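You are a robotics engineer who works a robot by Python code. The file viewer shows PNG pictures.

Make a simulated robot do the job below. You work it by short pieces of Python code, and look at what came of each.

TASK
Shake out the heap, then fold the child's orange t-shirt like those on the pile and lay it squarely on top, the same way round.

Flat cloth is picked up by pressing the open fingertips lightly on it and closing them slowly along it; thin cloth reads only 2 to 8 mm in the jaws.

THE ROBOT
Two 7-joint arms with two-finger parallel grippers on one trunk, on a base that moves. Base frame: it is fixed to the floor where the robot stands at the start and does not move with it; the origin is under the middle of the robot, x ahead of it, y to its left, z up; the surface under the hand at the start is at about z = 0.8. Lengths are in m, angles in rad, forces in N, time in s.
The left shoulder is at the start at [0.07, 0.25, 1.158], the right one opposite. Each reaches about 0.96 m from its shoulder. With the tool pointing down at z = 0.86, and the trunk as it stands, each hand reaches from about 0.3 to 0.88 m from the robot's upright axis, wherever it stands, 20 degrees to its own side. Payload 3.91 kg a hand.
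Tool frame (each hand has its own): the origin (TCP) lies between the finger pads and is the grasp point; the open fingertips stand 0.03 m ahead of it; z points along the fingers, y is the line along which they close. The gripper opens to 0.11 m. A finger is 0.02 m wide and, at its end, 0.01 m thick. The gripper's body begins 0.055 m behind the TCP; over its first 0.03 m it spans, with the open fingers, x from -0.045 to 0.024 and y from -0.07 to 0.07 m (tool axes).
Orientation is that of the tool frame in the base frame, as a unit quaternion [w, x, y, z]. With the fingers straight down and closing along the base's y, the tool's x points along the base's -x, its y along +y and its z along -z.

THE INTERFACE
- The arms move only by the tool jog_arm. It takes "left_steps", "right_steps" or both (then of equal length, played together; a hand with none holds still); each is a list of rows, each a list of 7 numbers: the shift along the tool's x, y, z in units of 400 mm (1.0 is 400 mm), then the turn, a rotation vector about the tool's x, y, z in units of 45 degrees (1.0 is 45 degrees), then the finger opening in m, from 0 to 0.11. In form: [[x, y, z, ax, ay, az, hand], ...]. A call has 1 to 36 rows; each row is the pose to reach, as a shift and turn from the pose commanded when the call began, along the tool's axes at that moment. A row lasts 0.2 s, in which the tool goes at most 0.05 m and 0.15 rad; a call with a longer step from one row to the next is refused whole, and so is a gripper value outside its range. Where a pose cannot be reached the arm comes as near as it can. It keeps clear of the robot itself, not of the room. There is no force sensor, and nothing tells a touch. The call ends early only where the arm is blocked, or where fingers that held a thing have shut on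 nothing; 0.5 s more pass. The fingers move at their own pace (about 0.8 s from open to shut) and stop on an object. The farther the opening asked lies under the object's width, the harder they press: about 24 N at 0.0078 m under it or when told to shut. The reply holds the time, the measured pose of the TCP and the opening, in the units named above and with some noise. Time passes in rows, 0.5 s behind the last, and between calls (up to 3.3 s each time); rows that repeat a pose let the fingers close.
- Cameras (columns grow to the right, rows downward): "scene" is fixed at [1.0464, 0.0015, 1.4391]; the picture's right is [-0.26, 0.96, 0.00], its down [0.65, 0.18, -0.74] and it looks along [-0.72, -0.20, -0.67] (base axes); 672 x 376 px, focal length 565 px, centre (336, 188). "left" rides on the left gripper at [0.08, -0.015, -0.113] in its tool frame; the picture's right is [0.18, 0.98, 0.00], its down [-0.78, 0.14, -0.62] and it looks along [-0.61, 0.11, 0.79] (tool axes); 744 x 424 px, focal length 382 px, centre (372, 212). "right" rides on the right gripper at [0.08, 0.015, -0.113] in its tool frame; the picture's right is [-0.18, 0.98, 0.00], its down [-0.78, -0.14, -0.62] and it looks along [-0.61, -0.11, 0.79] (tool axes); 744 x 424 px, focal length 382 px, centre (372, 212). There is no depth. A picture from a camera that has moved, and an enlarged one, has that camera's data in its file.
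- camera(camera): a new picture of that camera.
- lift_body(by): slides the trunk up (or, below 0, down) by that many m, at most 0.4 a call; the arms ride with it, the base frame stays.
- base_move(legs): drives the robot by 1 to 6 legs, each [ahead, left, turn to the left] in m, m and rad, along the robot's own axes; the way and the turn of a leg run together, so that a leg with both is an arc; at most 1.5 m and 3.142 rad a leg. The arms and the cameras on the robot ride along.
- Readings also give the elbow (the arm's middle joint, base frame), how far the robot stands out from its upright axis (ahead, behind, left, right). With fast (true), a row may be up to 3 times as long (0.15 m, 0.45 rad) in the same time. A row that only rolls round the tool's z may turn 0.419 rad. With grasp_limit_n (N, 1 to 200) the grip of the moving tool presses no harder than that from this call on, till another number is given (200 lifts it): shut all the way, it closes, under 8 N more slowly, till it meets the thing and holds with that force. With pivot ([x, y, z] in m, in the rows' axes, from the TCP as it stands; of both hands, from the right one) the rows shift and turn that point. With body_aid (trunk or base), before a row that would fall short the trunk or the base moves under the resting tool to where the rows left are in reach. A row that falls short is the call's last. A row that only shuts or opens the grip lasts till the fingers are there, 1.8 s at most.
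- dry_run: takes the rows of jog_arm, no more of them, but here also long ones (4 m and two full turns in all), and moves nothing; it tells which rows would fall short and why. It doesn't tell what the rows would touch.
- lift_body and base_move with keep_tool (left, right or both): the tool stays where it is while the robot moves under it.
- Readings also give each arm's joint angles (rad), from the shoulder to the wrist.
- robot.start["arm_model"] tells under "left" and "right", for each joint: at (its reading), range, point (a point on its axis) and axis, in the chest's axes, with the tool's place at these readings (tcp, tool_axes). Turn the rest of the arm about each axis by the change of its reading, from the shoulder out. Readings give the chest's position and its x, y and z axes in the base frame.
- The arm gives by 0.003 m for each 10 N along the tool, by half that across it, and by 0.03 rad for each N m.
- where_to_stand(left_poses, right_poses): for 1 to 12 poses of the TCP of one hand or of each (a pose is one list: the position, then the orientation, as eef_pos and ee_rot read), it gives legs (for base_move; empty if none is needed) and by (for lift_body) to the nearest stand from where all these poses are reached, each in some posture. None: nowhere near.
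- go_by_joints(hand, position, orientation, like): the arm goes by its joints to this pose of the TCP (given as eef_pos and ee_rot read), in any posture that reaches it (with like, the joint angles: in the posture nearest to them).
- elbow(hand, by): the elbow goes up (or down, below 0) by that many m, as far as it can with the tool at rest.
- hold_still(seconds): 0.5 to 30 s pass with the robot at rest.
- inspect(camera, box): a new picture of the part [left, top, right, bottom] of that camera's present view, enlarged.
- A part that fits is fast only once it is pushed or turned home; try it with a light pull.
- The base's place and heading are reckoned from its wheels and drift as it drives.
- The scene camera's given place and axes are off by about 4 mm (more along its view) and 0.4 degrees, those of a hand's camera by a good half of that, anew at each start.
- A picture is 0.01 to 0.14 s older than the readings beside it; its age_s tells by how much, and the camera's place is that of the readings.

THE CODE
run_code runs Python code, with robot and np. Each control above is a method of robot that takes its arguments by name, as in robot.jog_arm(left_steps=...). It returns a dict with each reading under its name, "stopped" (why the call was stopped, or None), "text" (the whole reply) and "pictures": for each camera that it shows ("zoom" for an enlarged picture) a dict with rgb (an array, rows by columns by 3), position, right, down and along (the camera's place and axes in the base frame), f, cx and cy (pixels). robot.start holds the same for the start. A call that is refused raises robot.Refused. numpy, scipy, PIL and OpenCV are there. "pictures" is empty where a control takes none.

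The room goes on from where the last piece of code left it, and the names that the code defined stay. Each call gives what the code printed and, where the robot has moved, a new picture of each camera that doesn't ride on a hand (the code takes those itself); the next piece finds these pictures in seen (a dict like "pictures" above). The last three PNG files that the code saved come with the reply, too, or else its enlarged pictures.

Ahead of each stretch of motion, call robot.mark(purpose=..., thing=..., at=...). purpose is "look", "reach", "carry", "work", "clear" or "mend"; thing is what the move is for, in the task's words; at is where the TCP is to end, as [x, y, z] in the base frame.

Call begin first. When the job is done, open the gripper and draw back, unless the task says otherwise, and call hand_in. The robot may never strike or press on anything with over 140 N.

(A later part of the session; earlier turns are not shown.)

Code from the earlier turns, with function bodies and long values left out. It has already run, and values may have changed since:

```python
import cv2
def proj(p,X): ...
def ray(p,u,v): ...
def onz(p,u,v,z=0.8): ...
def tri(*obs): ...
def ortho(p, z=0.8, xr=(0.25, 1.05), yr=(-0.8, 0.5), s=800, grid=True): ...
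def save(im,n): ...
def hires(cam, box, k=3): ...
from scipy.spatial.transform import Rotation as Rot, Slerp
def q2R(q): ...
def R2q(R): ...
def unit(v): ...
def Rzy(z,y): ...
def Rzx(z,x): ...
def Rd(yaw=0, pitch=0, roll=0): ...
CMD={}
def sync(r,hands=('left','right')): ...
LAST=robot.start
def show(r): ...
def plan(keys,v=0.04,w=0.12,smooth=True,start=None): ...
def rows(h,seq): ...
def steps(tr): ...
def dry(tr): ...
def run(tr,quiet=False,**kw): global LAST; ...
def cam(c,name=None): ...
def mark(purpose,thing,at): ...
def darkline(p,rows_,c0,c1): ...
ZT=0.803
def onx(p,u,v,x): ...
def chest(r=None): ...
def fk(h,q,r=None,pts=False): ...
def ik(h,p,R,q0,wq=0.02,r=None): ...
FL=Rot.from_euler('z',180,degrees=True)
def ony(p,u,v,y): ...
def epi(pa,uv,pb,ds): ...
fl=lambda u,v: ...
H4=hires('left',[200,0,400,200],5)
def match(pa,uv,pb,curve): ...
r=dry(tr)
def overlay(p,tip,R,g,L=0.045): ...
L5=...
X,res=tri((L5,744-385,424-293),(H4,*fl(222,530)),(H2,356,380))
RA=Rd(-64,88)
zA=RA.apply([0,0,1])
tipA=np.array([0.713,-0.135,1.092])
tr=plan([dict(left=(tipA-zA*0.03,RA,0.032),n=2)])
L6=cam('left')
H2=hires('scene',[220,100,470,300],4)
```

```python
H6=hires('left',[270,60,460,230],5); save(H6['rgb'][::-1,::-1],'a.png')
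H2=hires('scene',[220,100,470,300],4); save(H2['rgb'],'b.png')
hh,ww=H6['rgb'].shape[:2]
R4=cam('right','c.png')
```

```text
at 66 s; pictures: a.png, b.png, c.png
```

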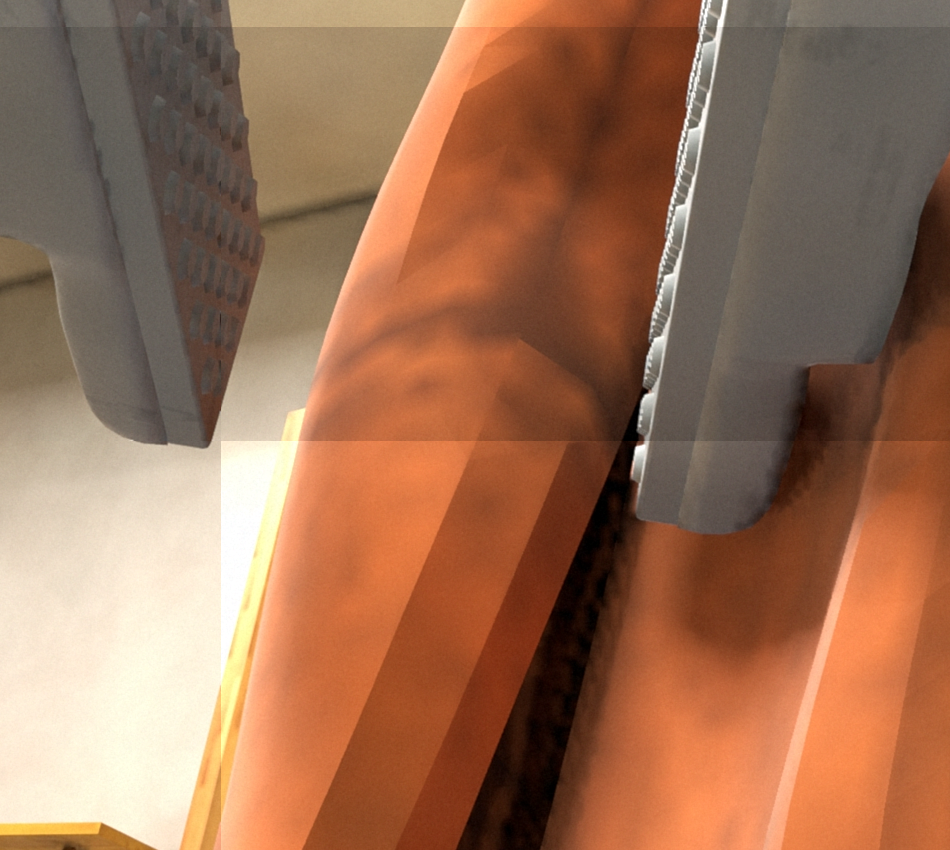

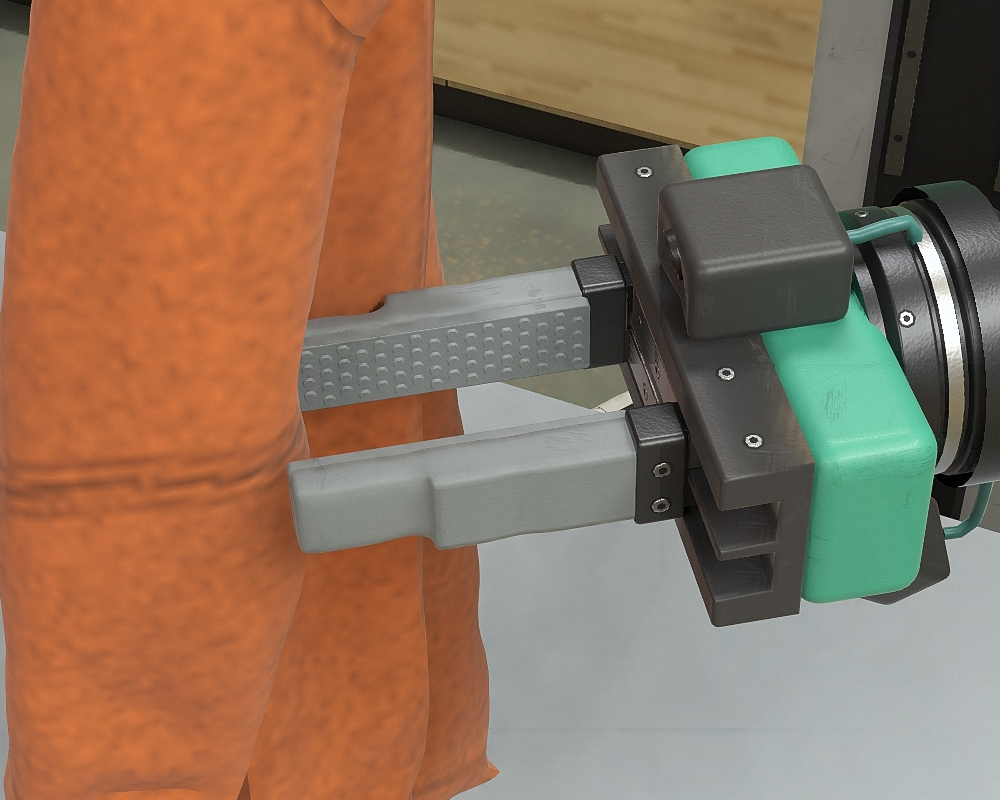

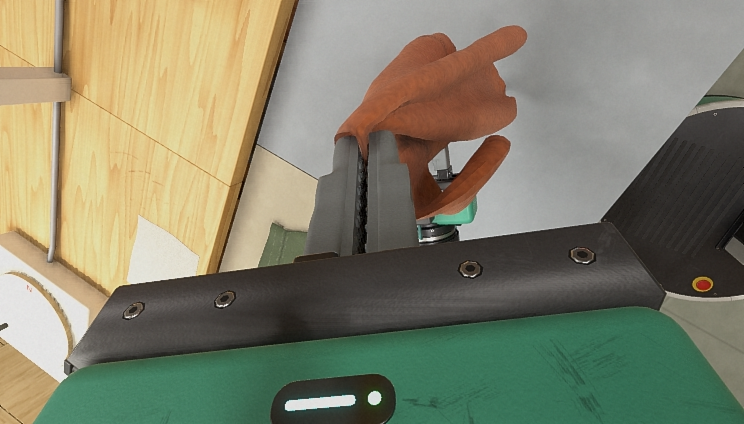

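```python
RA=Rd(-92,88);zA=RA.apply([0,0,1])
tipA0=np.array([0.7135,-0.141,1.092]);tipA=np.array([0.712,-0.151,1.092])
tr=plan([dict(left=(tipA0-zA*0.03,RA,0.032)),dict(left=(tipA-zA*0.03,RA,0.032),n=1)])
r=dry(tr)
if 'every row' in r['text']:
    run(tr)
    L6=cam('left');save(L6['rgb'][::-1,::-1],'a.png')
    H2=hires('scene',[200,100,450,300],4); save(H2['rgb'],'b.png')
```

```text
{'left': (6, np.float64(0.01), 0.098)} every row is in reach
t 68.7 stopped None
left [ 0.7121 -0.1202  1.0941] err [-0.9  0.8  1.1] rot err 0.002 grip 0.0315 q [1.773, 0.194, -2.124, 1.138, 0.714, 0.84, 1.105] elb [0.4599, 0.3098, 1.2281]
right [ 0.6572 -0.1425  1.3768] err [-0.8  1.5 -0. ] rot err 0.004 grip 0.0025 q [2.55, 0.264, -2.161, 1.218, -1.07, 1.548, 1.874] elb [0.2968, -0.3381, 1.476]
at 69 s; pictures: scene, a.png, b.png
```

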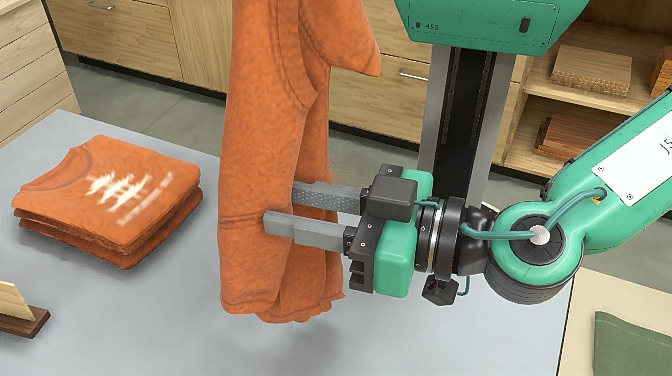

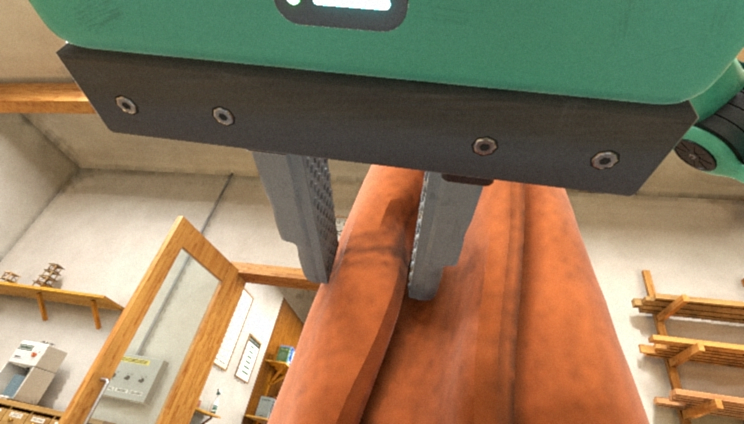

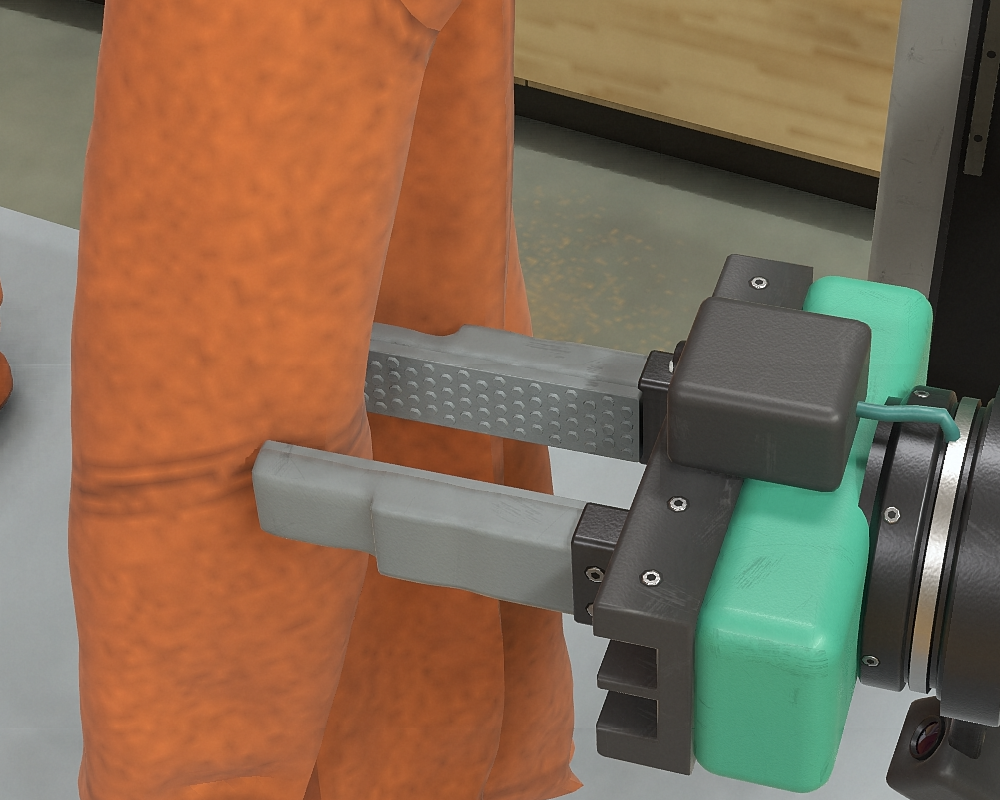

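```python
run(plan([dict(left=(None,None,0.0),n=2)]))
YT=-8.8
RT=Rot.from_euler('z',YT,degrees=True)
def T(a,b,z): return RT.apply([a,b,z])
def Ti(p): return RT.inv().apply(p)
def Rsh(h,fwd,inw=25):
    return RT*Rot.from_euler('y',-fwd,degrees=True)*Rot.from_euler('x',inw if h=='right' else -inw,degrees=True)*Rd(-90)
def tcp(tip,R,d=0.03): return np.asarray(tip)-R.apply([0,0,d])
def tipof(h,d=0.03): return CMD[h][0]+CMD[h][1].apply([0,0,d])
gR0=tipof('right',0.02);gL0=tipof('left',0.02);print(gR0,gL0,np.linalg.norm(gR0-gL0))
BC=-0.02;HW=0.130
gR1=T(0.66,BC-HW,1.30);gL1=T(0.66,BC+HW,1.30)
N=24
sR=Slerp([0,0.5,1],Rot.concatenate([CMD['right'][1],Rd(5,28,8)*FL,Rsh('right',15,28)]))
sL=Slerp([0,0.28,1],Rot.concatenate([CMD['left'][1],Rd(-68,74),Rsh('left',15,28)]))
d0=gL0-gR0;d1=gL1-gR1
tr={'left':[],'right':[]}
for i in range(1,N+1):
    s=i/N;e=s*s*(3-2*s)
    gR=gR0+(gR1-gR0)*e
    d=unit(d0*(1-e)+d1*e)*(np.linalg.norm(d0)*(1-s)+np.linalg.norm(d1)*s-0.022*np.sin(np.pi*s)**0.7)
    tr['right'].append((tcp(gR,sR(s),0.02),sR(s),0));tr['left'].append((tcp(gR+d,sL(s),0.02),sL(s),0))
dry(tr)
def track(tr,every=4):
    for h,s in tr.items():
        q=np.array(LAST[h+'_joint angles'])
        for i,(p,R,g) in enumerate(s):
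            q,e,e2=ik(h,p,R,q,wq=0.05)
            if i%every==every-1 or i==len(s)-1: print(h,i,np.round(q,2),round(e,4),round(e2,3),fk(h,q,pts=True)[2][3])
track(tr)
L6=cam('left');save(L6['rgb'][::-1,::-1],'a.png')
```

```text
t 70.6 stopped None
left [ 0.7123 -0.1194  1.0939] err [-0.7  1.6  0.9] rot err 0.006 grip 0.0035 q [1.775, 0.194, -2.126, 1.14, 0.714, 0.84, 1.11] elb [0.4601, 0.3113, 1.2279]
right [ 0.6572 -0.1425  1.3768] err [-0.8  1.5 -0. ] rot err 0.004 grip 0.0025 q [2.55, 0.264, -2.161, 1.218, -1.07, 1.548, 1.874] elb [0.2968, -0.3381, 1.476]
[ 0.666  -0.148   1.3589] [ 0.7123 -0.141   1.0923] 0.27068011754921006
{'left': (24, np.float64(0.023), 0.072), 'right': (24, np.float64(0.008), 0.109)} every row is in reach
left 3 [ 1.89  0.27 -2.13  1.37  0.79  0.45  1.09] 0.0 0.0 [0.4454 0.3415 1.2692]
left 7 [ 2.05  0.31 -2.23  1.51  0.81  0.27  1.16] 0.0 0.0 [0.4189 0.358  1.3261]
left 11 [ 2.32  0.25 -2.52  1.49  0.67  0.53  1.37] 0.0 0.0 [0.3687 0.3399 1.4113]
left 15 [ 2.46  0.26 -2.52  1.41  0.27  0.75  1.68] 0.0 0.0 [0.3309 0.3436 1.4487]
left 19 [ 2.53  0.19 -2.52  1.28  0.11  0.97  1.77] 0.0 0.0 [0.312  0.3138 1.472 ]
left 23 [ 2.54  0.12 -2.52  1.17 -0.02  1.14  1.76] 0.0 0.0 [0.3097 0.2869 1.4779]
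right 3 [ 2.53  0.38 -2.09  1.32 -1.12  1.44  1.5 ] 0.0 0.0 [ 0.2961 -0.3817  1.4622]
right 7 [ 2.5   0.52 -2.01  1.42 -1.14  1.38  1.1 ] 0.0 0.0 [ 0.2921 -0.4316  1.4382]
right 11 [ 2.44  0.65 -1.94  1.47 -1.12  1.36  0.66] 0.0 0.0 [ 0.2903 -0.4748  1.4062]
right 15 [ 2.38  0.77 -1.86  1.53 -1.11  1.34  0.19] 0.0 0.0 [ 0.2832 -0.5123  1.373 ]
right 19 [ 2.31  0.84 -1.79  1.53 -1.06  1.36 -0.3 ] 0.0 0.0 [ 0.2821 -0.5337  1.3449]
right 23 [ 2.24  0.85 -1.71  1.48 -1.    1.44 -0.79] 0.0 0.0 [ 0.2914 -0.5366  1.3289]
at 72 s; pictures: scene, a.png
```

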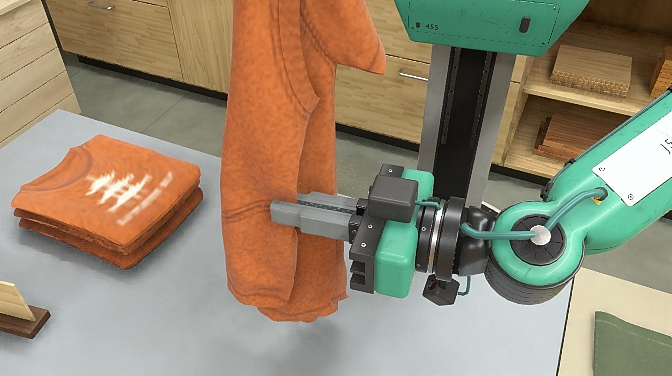

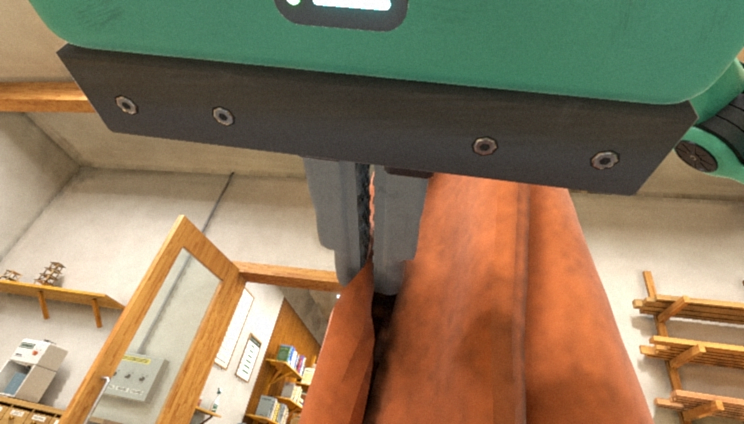

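```python
N=26
sL=Slerp([0,0.24,0.45,1],Rot.concatenate([CMD['left'][1],Rd(-52,84),Rd(-62,58),Rsh('left',15,28)]))
tr={'left':[],'right':[]}
for i in range(1,N+1):
    s=i/N;e=s*s*(3-2*s)
    gR=gR0+(gR1-gR0)*e
    d=unit(d0*(1-e)+d1*e)*(np.linalg.norm(d0)*(1-s)+np.linalg.norm(d1)*s-0.022*np.sin(np.pi*s)**0.7)
    tr['right'].append((tcp(gR,sR(s),0.02),sR(s),0));tr['left'].append((tcp(gR+d,sL(s),0.02),sL(s),0))
dry(tr)
track({'left':tr['left']},3)
```

```text
{'left': (26, np.float64(0.021), 0.112), 'right': (26, np.float64(0.008), 0.101)} every row is in reach
left 2 [ 1.72  0.34 -1.9   1.43  0.87  0.29  0.86] 0.0 0.001 [0.4521 0.3654 1.2074]
left 5 [ 1.35  0.39 -1.35  1.65  0.52 -0.38  0.85] 0.0 0.001 [0.4399 0.3867 1.079 ]
left 8 [ 1.7   0.46 -1.68  1.64  1.15 -0.33  0.56] 0.0001 0.001 [0.4358 0.4108 1.2041]
left 11 [ 1.74  0.5  -1.55  1.56  1.75 -0.67 -0.04] 0.0 0.0 [0.4273 0.4243 1.2191]
left 14 [ 1.8   0.53 -1.47  1.5   1.9  -0.89 -0.29] 0.0 0.0 [0.4181 0.4347 1.2387]
left 17 [ 1.87  0.49 -1.43  1.41  1.98 -1.09 -0.45] 0.0 0.0 [0.4156 0.424  1.2679]
left 20 [ 1.94  0.43 -1.41  1.31  2.02 -1.26 -0.59] 0.0 0.0 [0.4166 0.4014 1.2946]
left 23 [ 1.99  0.37 -1.41  1.22  2.04 -1.4  -0.74] 0.0 0.0 [0.4178 0.3781 1.3139]
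left 25 [ 2.01  0.34 -1.42  1.17  2.04 -1.47 -0.84] 0.0 0.0 [0.418  0.3671 1.3218]
at 72 s; pictures: scene
```

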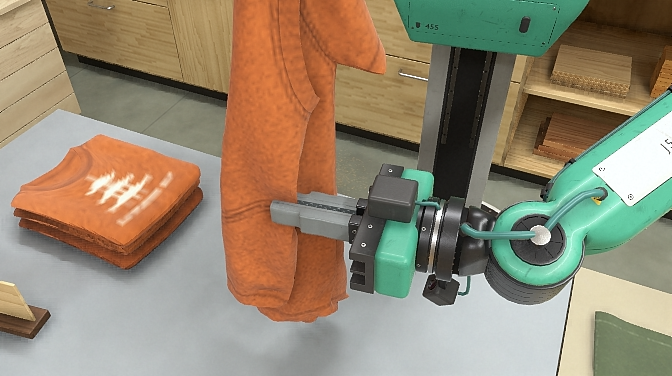

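```python
mark('work',"shake out the t-shirt: spread it by the shoulders",tr['left'][-1][0])
run(tr)
cam('left','a.png');cam('right','b.png');
```

```text
t 78.0 stopped None
left [0.6646 0.019  1.3182] err [-1.4  1.3  1.1] rot err 0.003 grip 0.0035 q [1.96, 0.349, -1.323, 1.189, 1.967, -1.52, -0.813] elb [0.4222, 0.368, 1.3089]
right [ 0.6225 -0.256   1.3181] err [-0.8  1.8  1. ] rot err 0.007 grip 0.0025 q [2.25, 0.848, -1.714, 1.485, -0.998, 1.442, -0.773] elb [0.289, -0.537, 1.332]
at 79 s; pictures: scene, a.png, b.png
```

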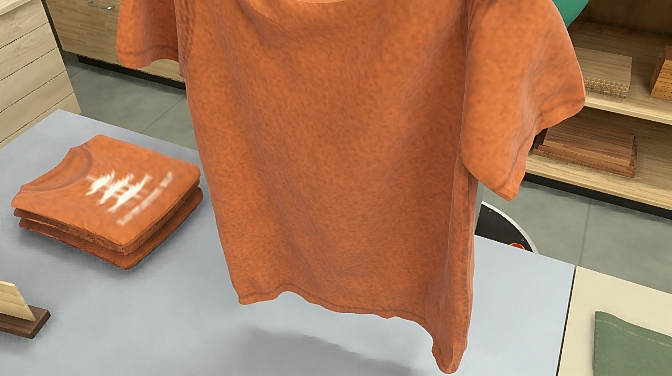

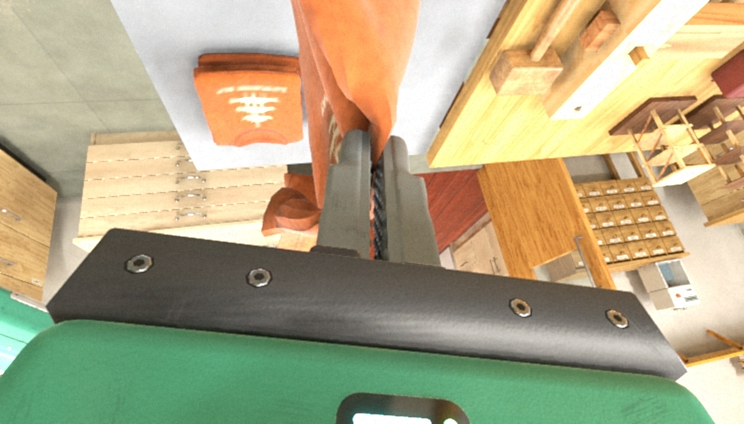

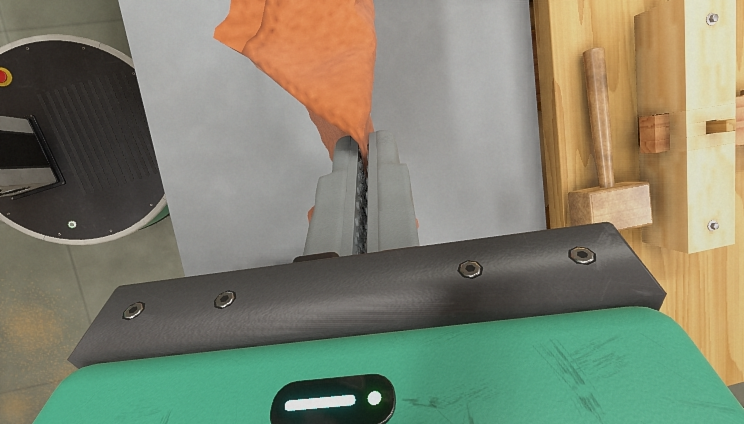

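```python
S=hires('scene',[100,0,600,376],2);save(S['rgb'],'a.png')
def ona(p,u,v,a):
    d=Ti(ray(p,u,v));o=Ti(p['position']);return o+d*(a-o[0])/d[0]
s0=seen['scene']
for uv in [(240,303),(450,373),(340,311),(118,64),(185,78),(584,103),(512,200),(463,160),(187,100),(476,200)]: print(uv,ona(s0,*uv,0.66))
R5=cam('right');L5=cam('left')
for uv in [(531,5),(546,222),(120,5),(184,275)]: print(uv,Ti(onz(R5,*uv,ZT)))
for uv in [(198,168),(428,165),(112,5),(505,5)]: print('L',uv,Ti(onz(L5,*uv,ZT)))
for uv in [(130,133),(300,130),(90,235)]: print('L floor',uv,Ti(onz(L5,*uv,0)),Ti(onz(L5,*uv,0.8)))
H=hires('left',[60,30,460,270],2.5);save(H['rgb'],'b.png')
```

```text
(240, 303) [ 0.66   -0.1496  0.8057]
(450, 373) [0.66   0.1416 0.8304]
(340, 311) [ 0.66   -0.0006  0.8721]
(118, 64) [ 0.66   -0.2474  1.1499]
(185, 78) [ 0.66   -0.1651  1.1539]
(584, 103) [0.66   0.1835 1.2196]
(512, 200) [0.66   0.1552 1.1159]
(463, 160) [0.66   0.1092 1.1436]
(187, 100) [ 0.66   -0.1682  1.1281]
(476, 200) [0.66   0.1266 1.1049]
(531, 5) [1.0626 0.0568 0.803 ]
(546, 222) [ 1.0566 -0.331   0.803 ]
(120, 5) [0.4097 0.1205 0.803 ]
(184, 275) [ 0.4042 -0.2964  0.803 ]
L (198, 168) [ 0.3947 -0.7182  0.803 ]
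L (428, 165) [ 1.0824 -0.8056  0.803 ]
L (112, 5) [ 0.3932 -0.2193  0.803 ]
L (505, 5) [ 1.0544 -0.211   0.803 ]
L floor (130, 133) [-0.1713 -1.6549  0.    ] [ 0.2923 -0.5491  0.8   ]
L floor (300, 130) [ 0.7337 -1.715   0.    ] [ 0.6705 -0.5743  0.8   ]
L floor (90, 235) [-0.9799 -3.0032  0.    ] [-0.0458 -1.1128  0.8   ]
at 79 s; pictures: a.png, b.png
```

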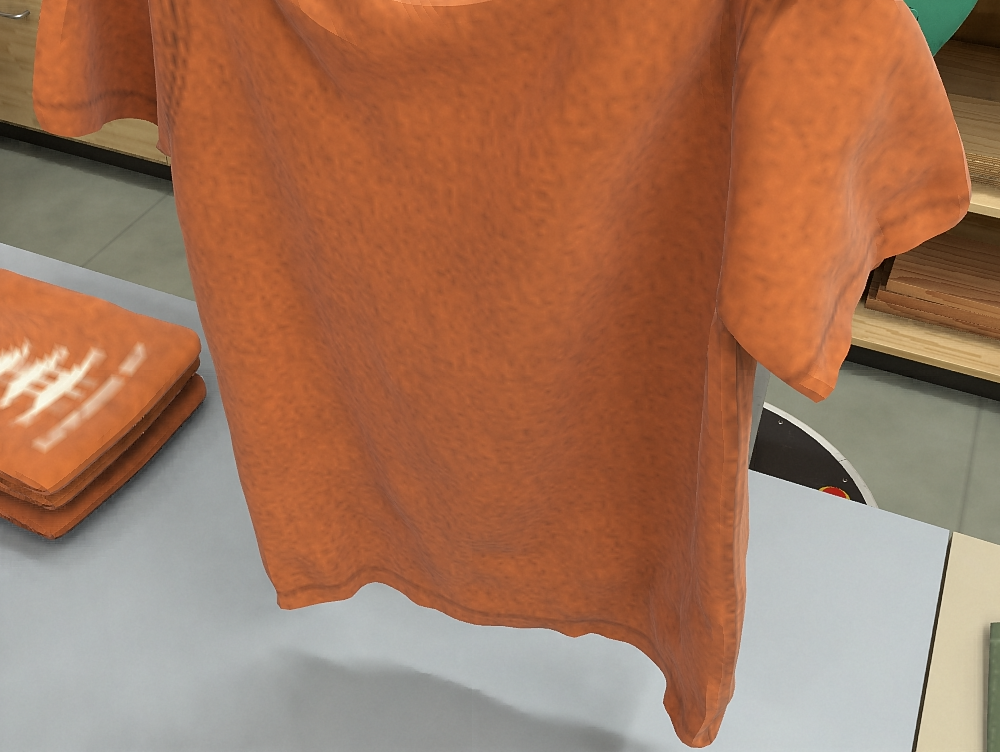

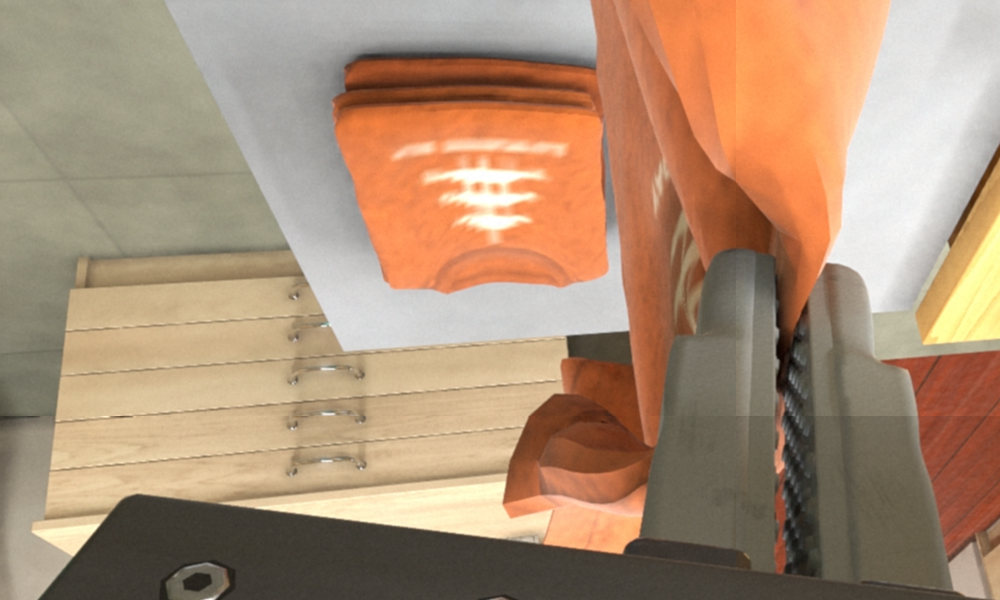

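```python
mark('carry',"t-shirt, to lay it flat on the table",T(0.47,0.13,0.84))
r=robot.base_move(legs=[[0.07,0.0,float(np.radians(YT))]],keep_tool='both')
LAST=r;show(r);print(r['text'])
sync(r)
print(Ti(tipof('left',0.02)),Ti(tipof('right',0.02)))
```

```text
t 81.3 stopped None
left [0.6651 0.0211 1.3172] err [-0.9  3.4  0.1] rot err 0.003 grip 0.0035 q [1.993, 0.661, -1.3, 1.593, 1.981, -1.515, -0.555] elb [0.505, 0.4139, 1.298]
right [ 0.6236 -0.2543  1.3175] err [0.3 3.5 0.4] rot err 0.003 grip 0.0025 q [2.246, 0.761, -1.67, 1.597, -0.946, 1.375, -0.726] elb [0.297, -0.5579, 1.347]
time: 81.3
left_eef_pos: [0.6651, 0.0211, 1.3172]
left_ee_rot: [0.253, 0.75, 0.602, -0.101]
left_grip_width: 0.0035
left_joint angles: [1.993, 0.661, -1.3, 1.593, 1.981, -1.515, -0.555]
left_elbow: [0.505, 0.4139, 1.298]
right_eef_pos: [0.6236, -0.2543, 1.3175]
right_ee_rot: [-0.061, 0.709, 0.65, 0.265]
right_grip_width: 0.0025
right_joint angles: [2.246, 0.761, -1.67, 1.597, -0.946, 1.375, -0.726]
right_elbow: [0.297, -0.5579, 1.347]
trunk travel left (down, up): [-0.594, 0.346]
robot x, y, heading: [0.0706, -0.0036, -0.151]
stands out: [0.63, 0.29, 0.56, 0.59]
chest position: [0.0749, -0.0064, 1.158]
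chest axes: [[0.9885, -0.1512, -0.0043], [0.1512, 0.9885, 0.0002], [0.0042, -0.0009, 1.0]]
[0.6586 0.1132 1.3002] [ 0.6597 -0.1465  1.3005]
at 82 s; pictures: scene
```

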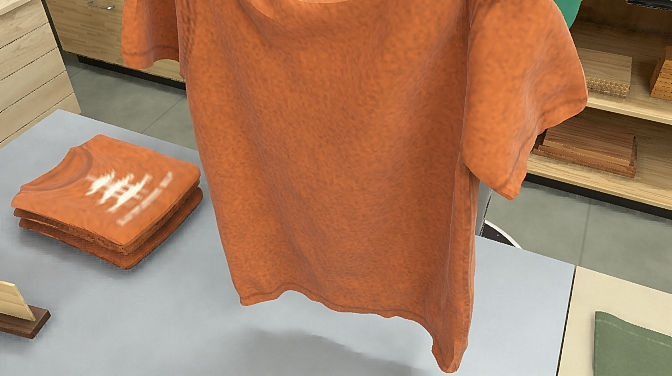

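```python
BC=-0.005;HW=0.137
def both(a,z,fwd,hw=None,inw=25,bc=None,g=0):
    hw=HW if hw is None else hw;bc=BC if bc is None else bc
    o={}
    for h,s in (('left',1),('right',-1)):
        R=Rsh(h,fwd,inw);o[h]=(tcp(T(a,bc+s*hw,z),R,0.02),R,g)
    return o
mark('work',"shake out the t-shirt",both(0.70,1.33,15)['left'][0])
keys=[dict(both(0.68,1.33,15),n=2)]
for k in range(3):
    keys+= [dict(both(0.73,1.41,22),n=1),dict(both(0.67,1.33,10),n=1)]
keys+=[dict(both(0.68,1.33,12),n=2)]
tr=plan(keys,smooth=False)
r=dry(tr)
if 'every row' in r['text']:
    run(tr,fast=True)
    cam('left','a.png');cam('right','b.png');
```

```text
{'left': (10, np.float64(0.097), 0.209), 'right': (10, np.float64(0.097), 0.209)} every row is in reach
t 85.2 stopped None
left [0.6897 0.035  1.3485] err [-0.1 -0.3  0.8] rot err 0.004 grip 0.0035 q [2.033, 0.595, -1.3, 1.408, 1.997, -1.658, -0.621] elb [0.509, 0.3909, 1.3162]
right [ 0.6446 -0.254   1.3477] err [-0.7 -1.9 -0. ] rot err 0.003 grip 0.0025 q [2.265, 0.656, -1.67, 1.419, -0.922, 1.503, -0.752] elb [0.318, -0.527, 1.367]
at 86 s; pictures: scene, a.png, b.png
```

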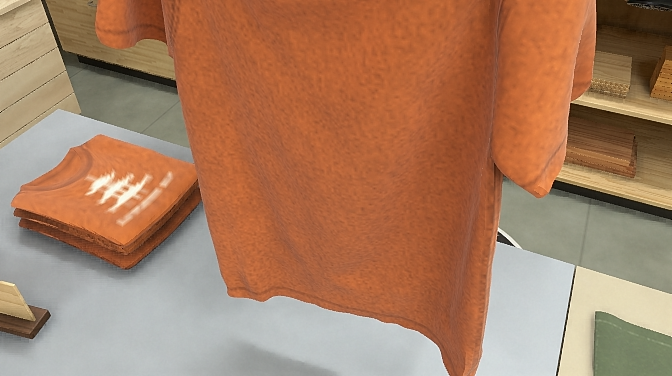

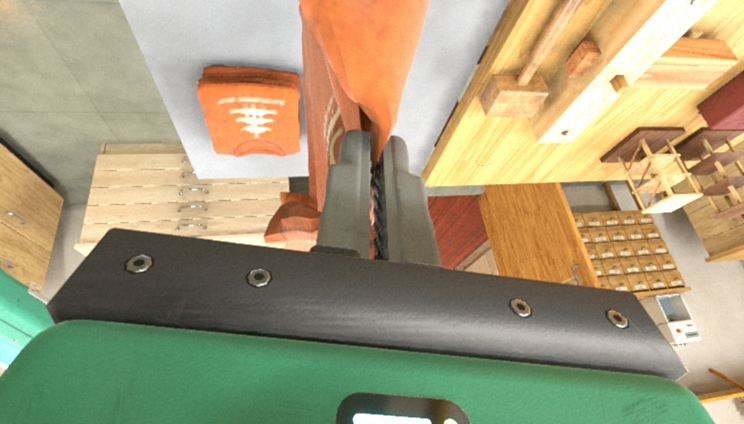

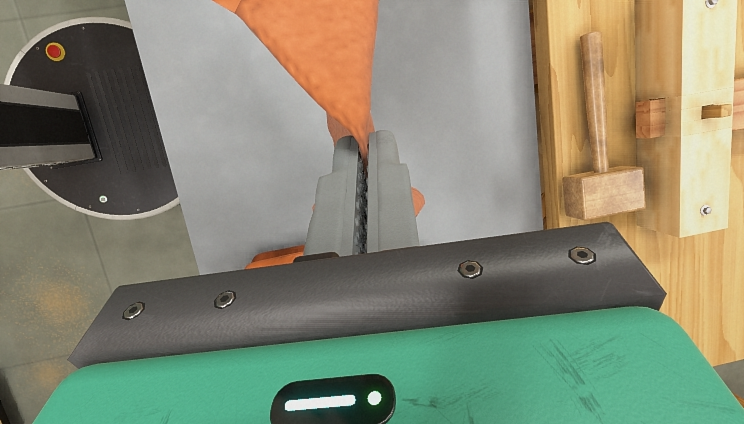

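```python
HW=0.139
keys=[dict(both(0.90,1.325,38),v=0.04),dict(both(0.985,1.295,50),n=4),dict(both(0.95,1.235,50),n=3),dict(both(0.57,0.925,42),v=0.032),dict(both(0.49,0.885,40),n=4)]
tr=plan(keys)
r=dry(tr);track(tr,6)
if 'every row' in r['text']:
    mark('carry',"t-shirt, to lay it flat on the table",both(0.475,0.825,45)['left'][0])
    run(tr)
    cam('left','a.png');cam('right','b.png');
```

```text
{'left': (33, np.float64(0.043), 0.076), 'right': (33, np.float64(0.043), 0.076)} left hand would fall short: row 32, 33 (row 32: joint 4 at its end (1 is at the shoulder); short by 0.006 m and 0.0 rad; the last pose is in reach with the trunk moved by 0.05 m; with body_aid the robot looks for a place from which the rows are in reach)
right hand would fall short: row 32, 33 (row 32: joint 4 at its end (1 is at the shoulder); short by 0.009 m and 0.0 rad; the last pose is in reach with the trunk moved by 0.05 m; with body_aid the robot looks for a place from which the rows are in reach)
left 5 [ 1.95  0.35 -1.36  0.86  1.7  -1.28 -1.16] 0.0 0.0 [0.5461 0.2975 1.3013]
left 11 [ 1.81  0.36 -1.39  0.87  1.59 -0.97 -1.25] 0.0 0.0 [0.5616 0.2981 1.252 ]
left 17 [ 1.7   0.67 -1.5   1.55  1.34 -0.87 -0.79] 0.0 0.0 [0.5318 0.4154 1.1992]
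left 23 [ 1.52  0.9  -1.56  2.09  0.94 -0.88 -0.34] 0.0 0.0 [0.4839 0.4905 1.1441]
left 29 [ 1.28  1.01 -1.63  2.44  0.53 -1.   -0.05] 0.0 0.0 [0.4436 0.5244 1.0898]
left 32 [ 1.18  1.03 -1.67  2.46  0.47 -0.94 -0.05] 0.0263 0.068 [0.4312 0.5304 1.0714]
right 5 [ 2.08  0.4  -1.68  0.87 -1.15  1.17 -1.23] 0.0 0.0 [ 0.408  -0.4481  1.3378]
right 11 [ 1.94  0.41 -1.71  0.88 -1.24  0.85 -1.31] 0.0 0.0 [ 0.4279 -0.4531  1.2916]
right 17 [ 1.97  0.7  -1.91  1.55 -1.58  0.63 -0.8 ] 0.0 0.0 [ 0.3591 -0.5455  1.2764]
right 23 [ 1.85  0.93 -1.96  2.1  -2.19  0.68 -0.23] 0.0 0.0 [ 0.2997 -0.6047  1.2208]
right 29 [ 1.59  1.06 -1.98  2.45 -2.66  0.85  0.08] 0.0 0.0 [ 0.2595 -0.6302  1.1542]
right 32 [ 1.55  1.08 -2.08  2.46 -2.75  0.77  0.12] 0.027 0.078 [ 0.2521 -0.633   1.1437]
at 88 s; pictures: scene
```

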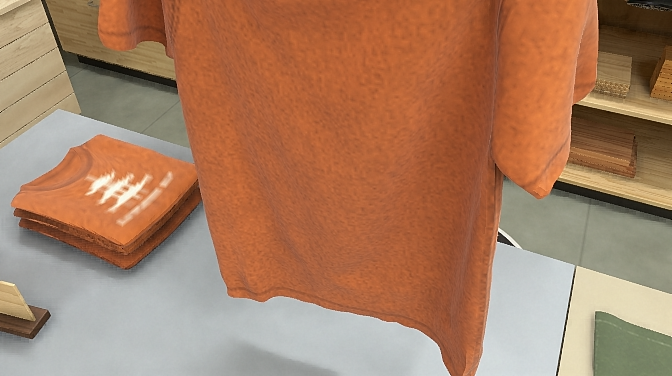

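```python
def track(tr,every=4,dz=0,q0=None,r=None):
    r=dict(r or LAST);r['chest position']=np.array(r['chest position'])+[0,0,dz];out={}
    for h,s in tr.items():
        q=np.array(q0[h] if q0 and h in q0 else LAST[h+'_joint angles'])
        for i,(p,R,g) in enumerate(s):
            q,e,e2=ik(h,p,R,q,wq=0.05,r=r)
            if i%every==every-1 or i==len(s)-1: print(h,i,np.round(q,2),round(e,4),round(e2,3),Ti(fk(h,q,r,pts=True)[2][3]))
        out[h]=q
    return out
keys=[dict(both(0.90,1.325,35),v=0.04),dict(both(0.985,1.295,42),n=4),dict(both(0.95,1.235,42),n=3),dict(both(0.57,0.925,35),v=0.032),dict(both(0.49,0.885,33),n=4),dict(both(0.475,0.82,33),n=4)]
track(plan(keys),6,dz=0.10);
```

```text
left 5 [ 1.81  0.44 -1.39  1.04  1.66 -1.2  -1.08] 0.0 0.0 [0.4988 0.4098 1.35  ]
left 11 [ 1.7   0.37 -1.4   0.89  1.6  -0.99 -1.23] 0.0 0.0 [0.5166 0.384  1.3091]
left 17 [ 1.56  0.66 -1.51  1.51  1.35 -0.85 -0.81] 0.0 0.0 [0.4686 0.4863 1.2554]
left 23 [ 1.35  0.87 -1.58  2.    0.91 -0.82 -0.38] 0.0 0.0 [0.4072 0.5493 1.197 ]
left 29 [ 1.06  0.97 -1.63  2.29  0.47 -0.9  -0.09] 0.0 0.0 [0.3506 0.5763 1.1386]
left 35 [ 0.84  0.97 -1.69  2.31  0.15 -0.89  0.03] 0.0 0.0 [0.317  0.5766 1.0935]
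left 36 [ 0.8   0.96 -1.7   2.27  0.11 -0.86  0.04] 0.0 0.0 [0.3144 0.5735 1.0848]
right 5 [ 1.97  0.48 -1.72  1.05 -1.2   1.05 -1.15] 0.0 0.0 [ 0.4769 -0.4112  1.3975]
right 11 [ 1.83  0.41 -1.72  0.9  -1.23  0.86 -1.3 ] 0.0 0.0 [ 0.5038 -0.3853  1.3514]
right 17 [ 1.83  0.68 -1.92  1.51 -1.55  0.62 -0.83] 0.0 0.0 [ 0.4567 -0.4779  1.3338]
right 23 [ 1.65  0.89 -1.96  2.01 -2.22  0.62 -0.24] 0.0 0.0 [ 0.4084 -0.5411  1.2729]
right 29 [ 1.33  1.01 -1.94  2.3  -2.74  0.77  0.07] 0.0 0.0 [ 0.3615 -0.5721  1.1981]
right 35 [ 0.23  0.97 -1.    2.31 -2.81  0.91 -0.44] 0.0002 0.002 [ 0.207  -0.5631  1.0265]
right 36 [ 0.1   0.91 -0.88  2.27 -2.81  0.9  -0.54] 0.0001 0.001 [ 0.1802 -0.5493  1.003 ]
at 88 s; pictures: none, as the robot has not moved
```

```python
mark('carry',"t-shirt, to lay it flat on the table",both(0.475,0.825,30)['left'][0])
r=robot.lift_body(by=0.10,keep_tool='both');LAST=r;show(r)
sync(r)
keys=[dict(both(0.90,1.325,35),v=0.04),dict(both(0.985,1.295,42),n=4),dict(both(0.95,1.235,42),n=3),dict(both(0.57,0.925,32,inw=20),v=0.032),dict(both(0.49,0.885,30,inw=18),n=4)]
tr=plan(keys)
r=dry(tr)
if 'every row' in r['text']:
    run(tr)
    cam('left','a.png');cam('right','b.png');
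```

```text
t 90.2 stopped None
left [0.689  0.0352 1.3474] err [-0.8 -0.1 -0.3] rot err 0.004 grip 0.0035 q [1.901, 0.695, -1.347, 1.625, 1.925, -1.501, -0.586] elb [0.511, 0.4238, 1.366]
right [ 0.6448 -0.2538  1.3468] err [-0.5 -1.7 -0.9] rot err 0.001 grip 0.0025 q [2.164, 0.75, -1.728, 1.63, -1.007, 1.326, -0.719] elb [0.3149, -0.557, 1.427]
{'left': (33, np.float64(0.043), 0.067), 'right': (33, np.float64(0.043), 0.067)} every row is in reach
t 97.7 stopped None
left [0.4962 0.0643 0.9024] err [-0.1 -0.7  0.9] rot err 0.003 grip 0.0035 q [1.051, 0.916, -1.742, 2.386, 0.375, -1.115, 0.058] elb [0.4438, 0.5, 1.1269]
right [ 0.4517 -0.2216  0.9028] err [-0.2  0.3  1.3] rot err 0.003 grip 0.0025 q [1.353, 0.929, -2.086, 2.398, -2.822, 0.997, 0.243] elb [0.2969, -0.6061, 1.1941]
at 98 s; pictures: scene, a.png, b.png
```

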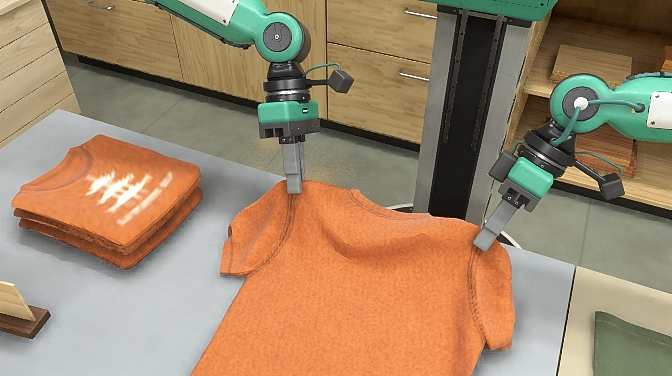

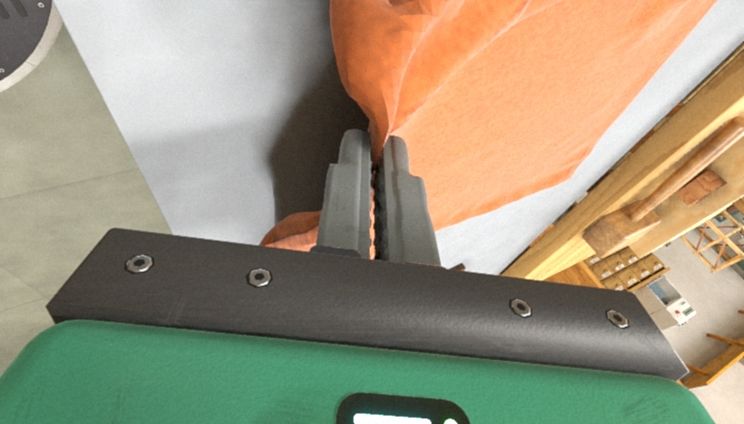

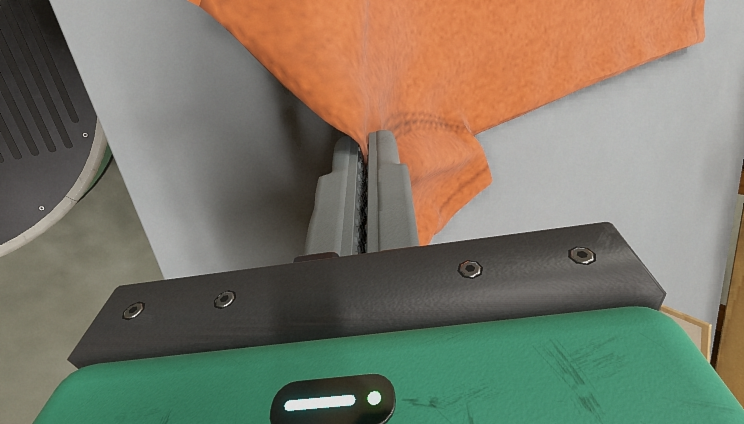

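```python
S=hires('scene',[190,150,540,376],3);save(S['rgb'],'a.png')
def orthoT(p,z=0.808,ar=(0.35,1.1),br=(-0.4,0.4),s=1200,grid=True):
    q=dict(p)
    for k in ('position','right','down','along'): q[k]=Ti(p[k])
    return ortho(q,z,ar,br,s,grid)
R5=cam('right');L5=cam('left')
save(orthoT(R5),'b.png');save(orthoT(L5),'c.png')
```

```text
at 98 s; pictures: a.png, b.png, c.png
```

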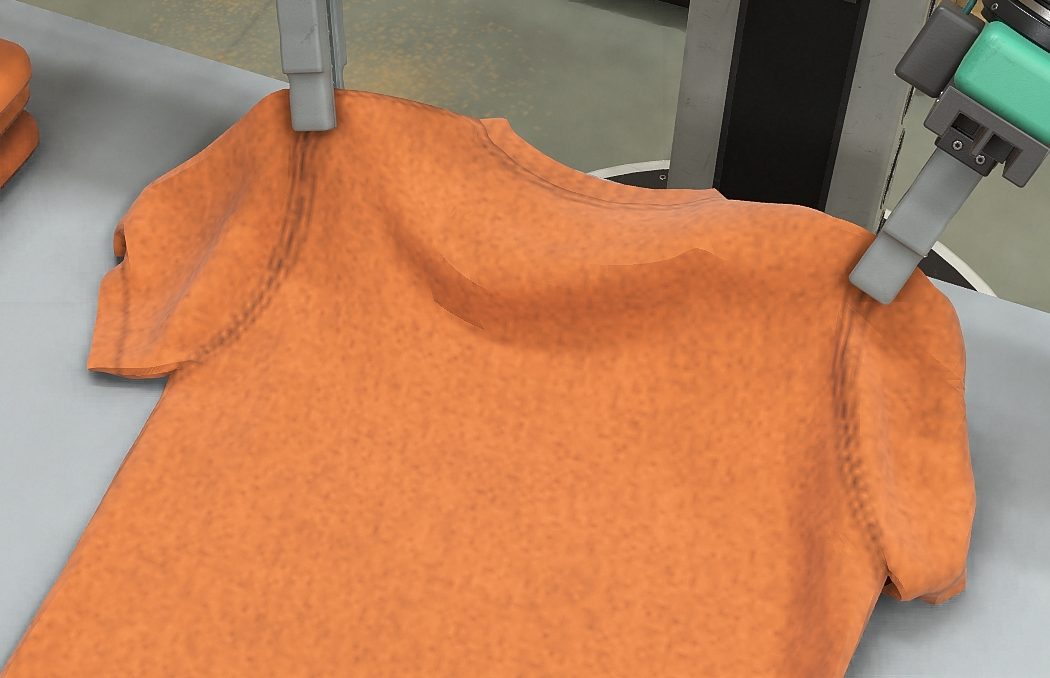

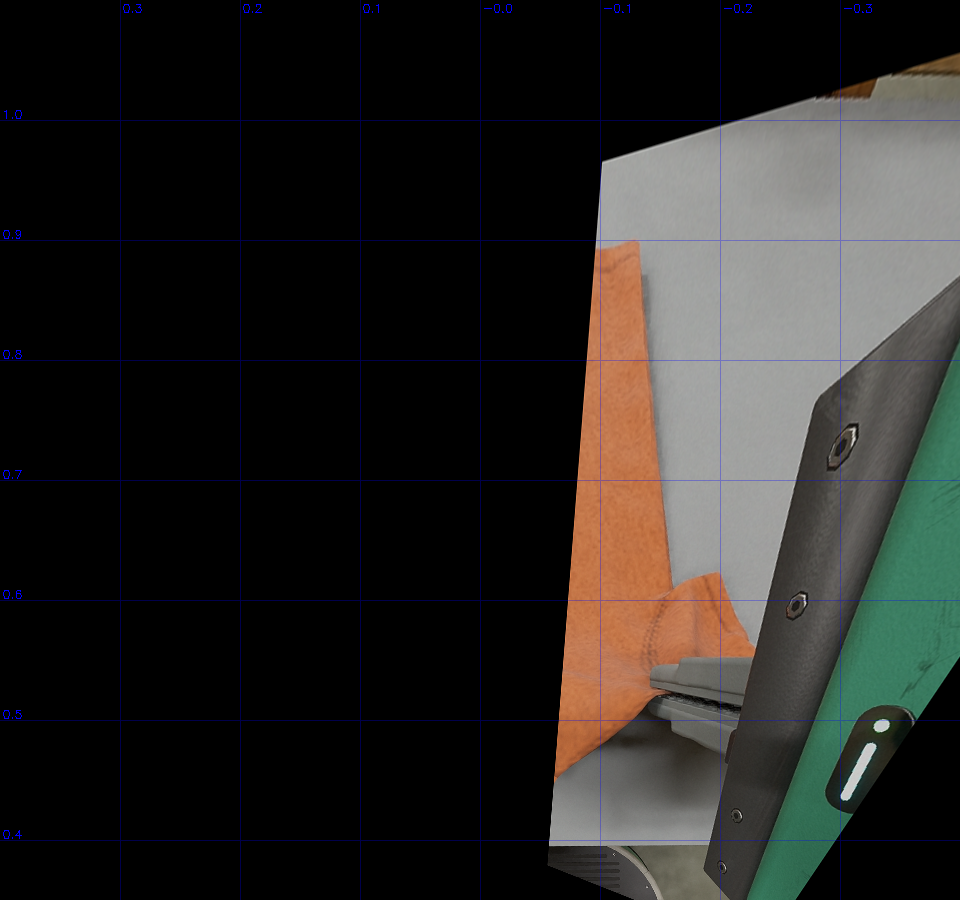

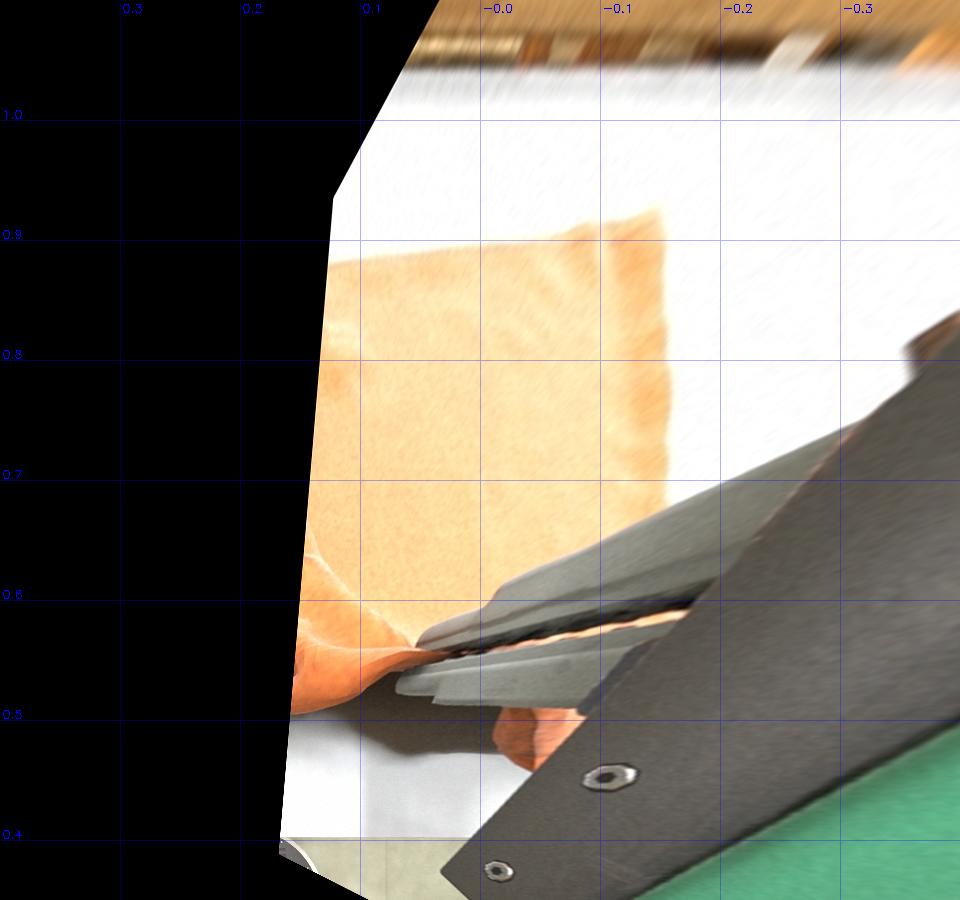

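```python
def RdT(yaw=0,pitch=0,roll=0):
    # table frame: pitch>0 fingers lean away from robot, roll>0 fingers lean to the left; yaw about the fingers
    return RT*Rot.from_euler('y',-pitch,degrees=True)*Rot.from_euler('x',roll,degrees=True)*Rd(yaw)
tr=plan([dict(both(0.470,0.833,28,inw=15,hw=0.138),n=4)])
r=dry(tr)
if 'every row' in r['text']:
    run(tr,quiet=True)
    mark('clear',"t-shirt's shoulders",T(0.5,0.19,1.02))
    tr=plan([dict(left=(None,None,0.03),right=(None,None,0.03),n=2),
         dict(both(0.452,0.862,24,inw=14,g=0.03),n=2),
         dict(left=(T(0.47,0.16,0.96),RdT(-60,10,-5),0.04),right=(T(0.50,-0.18,0.96),RdT(-120,10,5),0.04),n=5),
         dict(left=(T(0.50,0.19,1.04),RdT(0,-5,0),0.06),right=(T(0.56,-0.21,1.04),RdT(-180,10,0),0.06),n=8)])
    r=dry(tr)
    if 'every row' in r['text']:
        run(tr)
        L7=cam('left','a.png');R7=cam('right','b.png');save(orthoT(seen['scene'] if False else cam('scene')),'c.png')
```

```text
{'left': (4, np.float64(0.014), 0.016), 'right': (4, np.float64(0.014), 0.016)} every row is in reach
{'left': (17, np.float64(0.021), 0.136), 'right': (17, np.float64(0.024), 0.131)} every row is in reach
t 104.2 stopped None
left [0.5243 0.1113 1.0412] err [1.1 0.  1.2] rot err 0.003 grip 0.0605 q [1.258, 0.841, -1.297, 2.215, 1.515, -1.745, 1.346] elb [0.487, 0.4719, 1.178]
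right [ 0.5212 -0.2929  1.0409] err [-0.1  0.3  0.9] rot err 0.005 grip 0.0605 q [1.173, 0.906, -1.196, 2.203, -1.902, 1.698, 1.215] elb [0.2969, -0.5999, 1.1649]
at 104 s; pictures: scene, a.png, b.png, c.png
```

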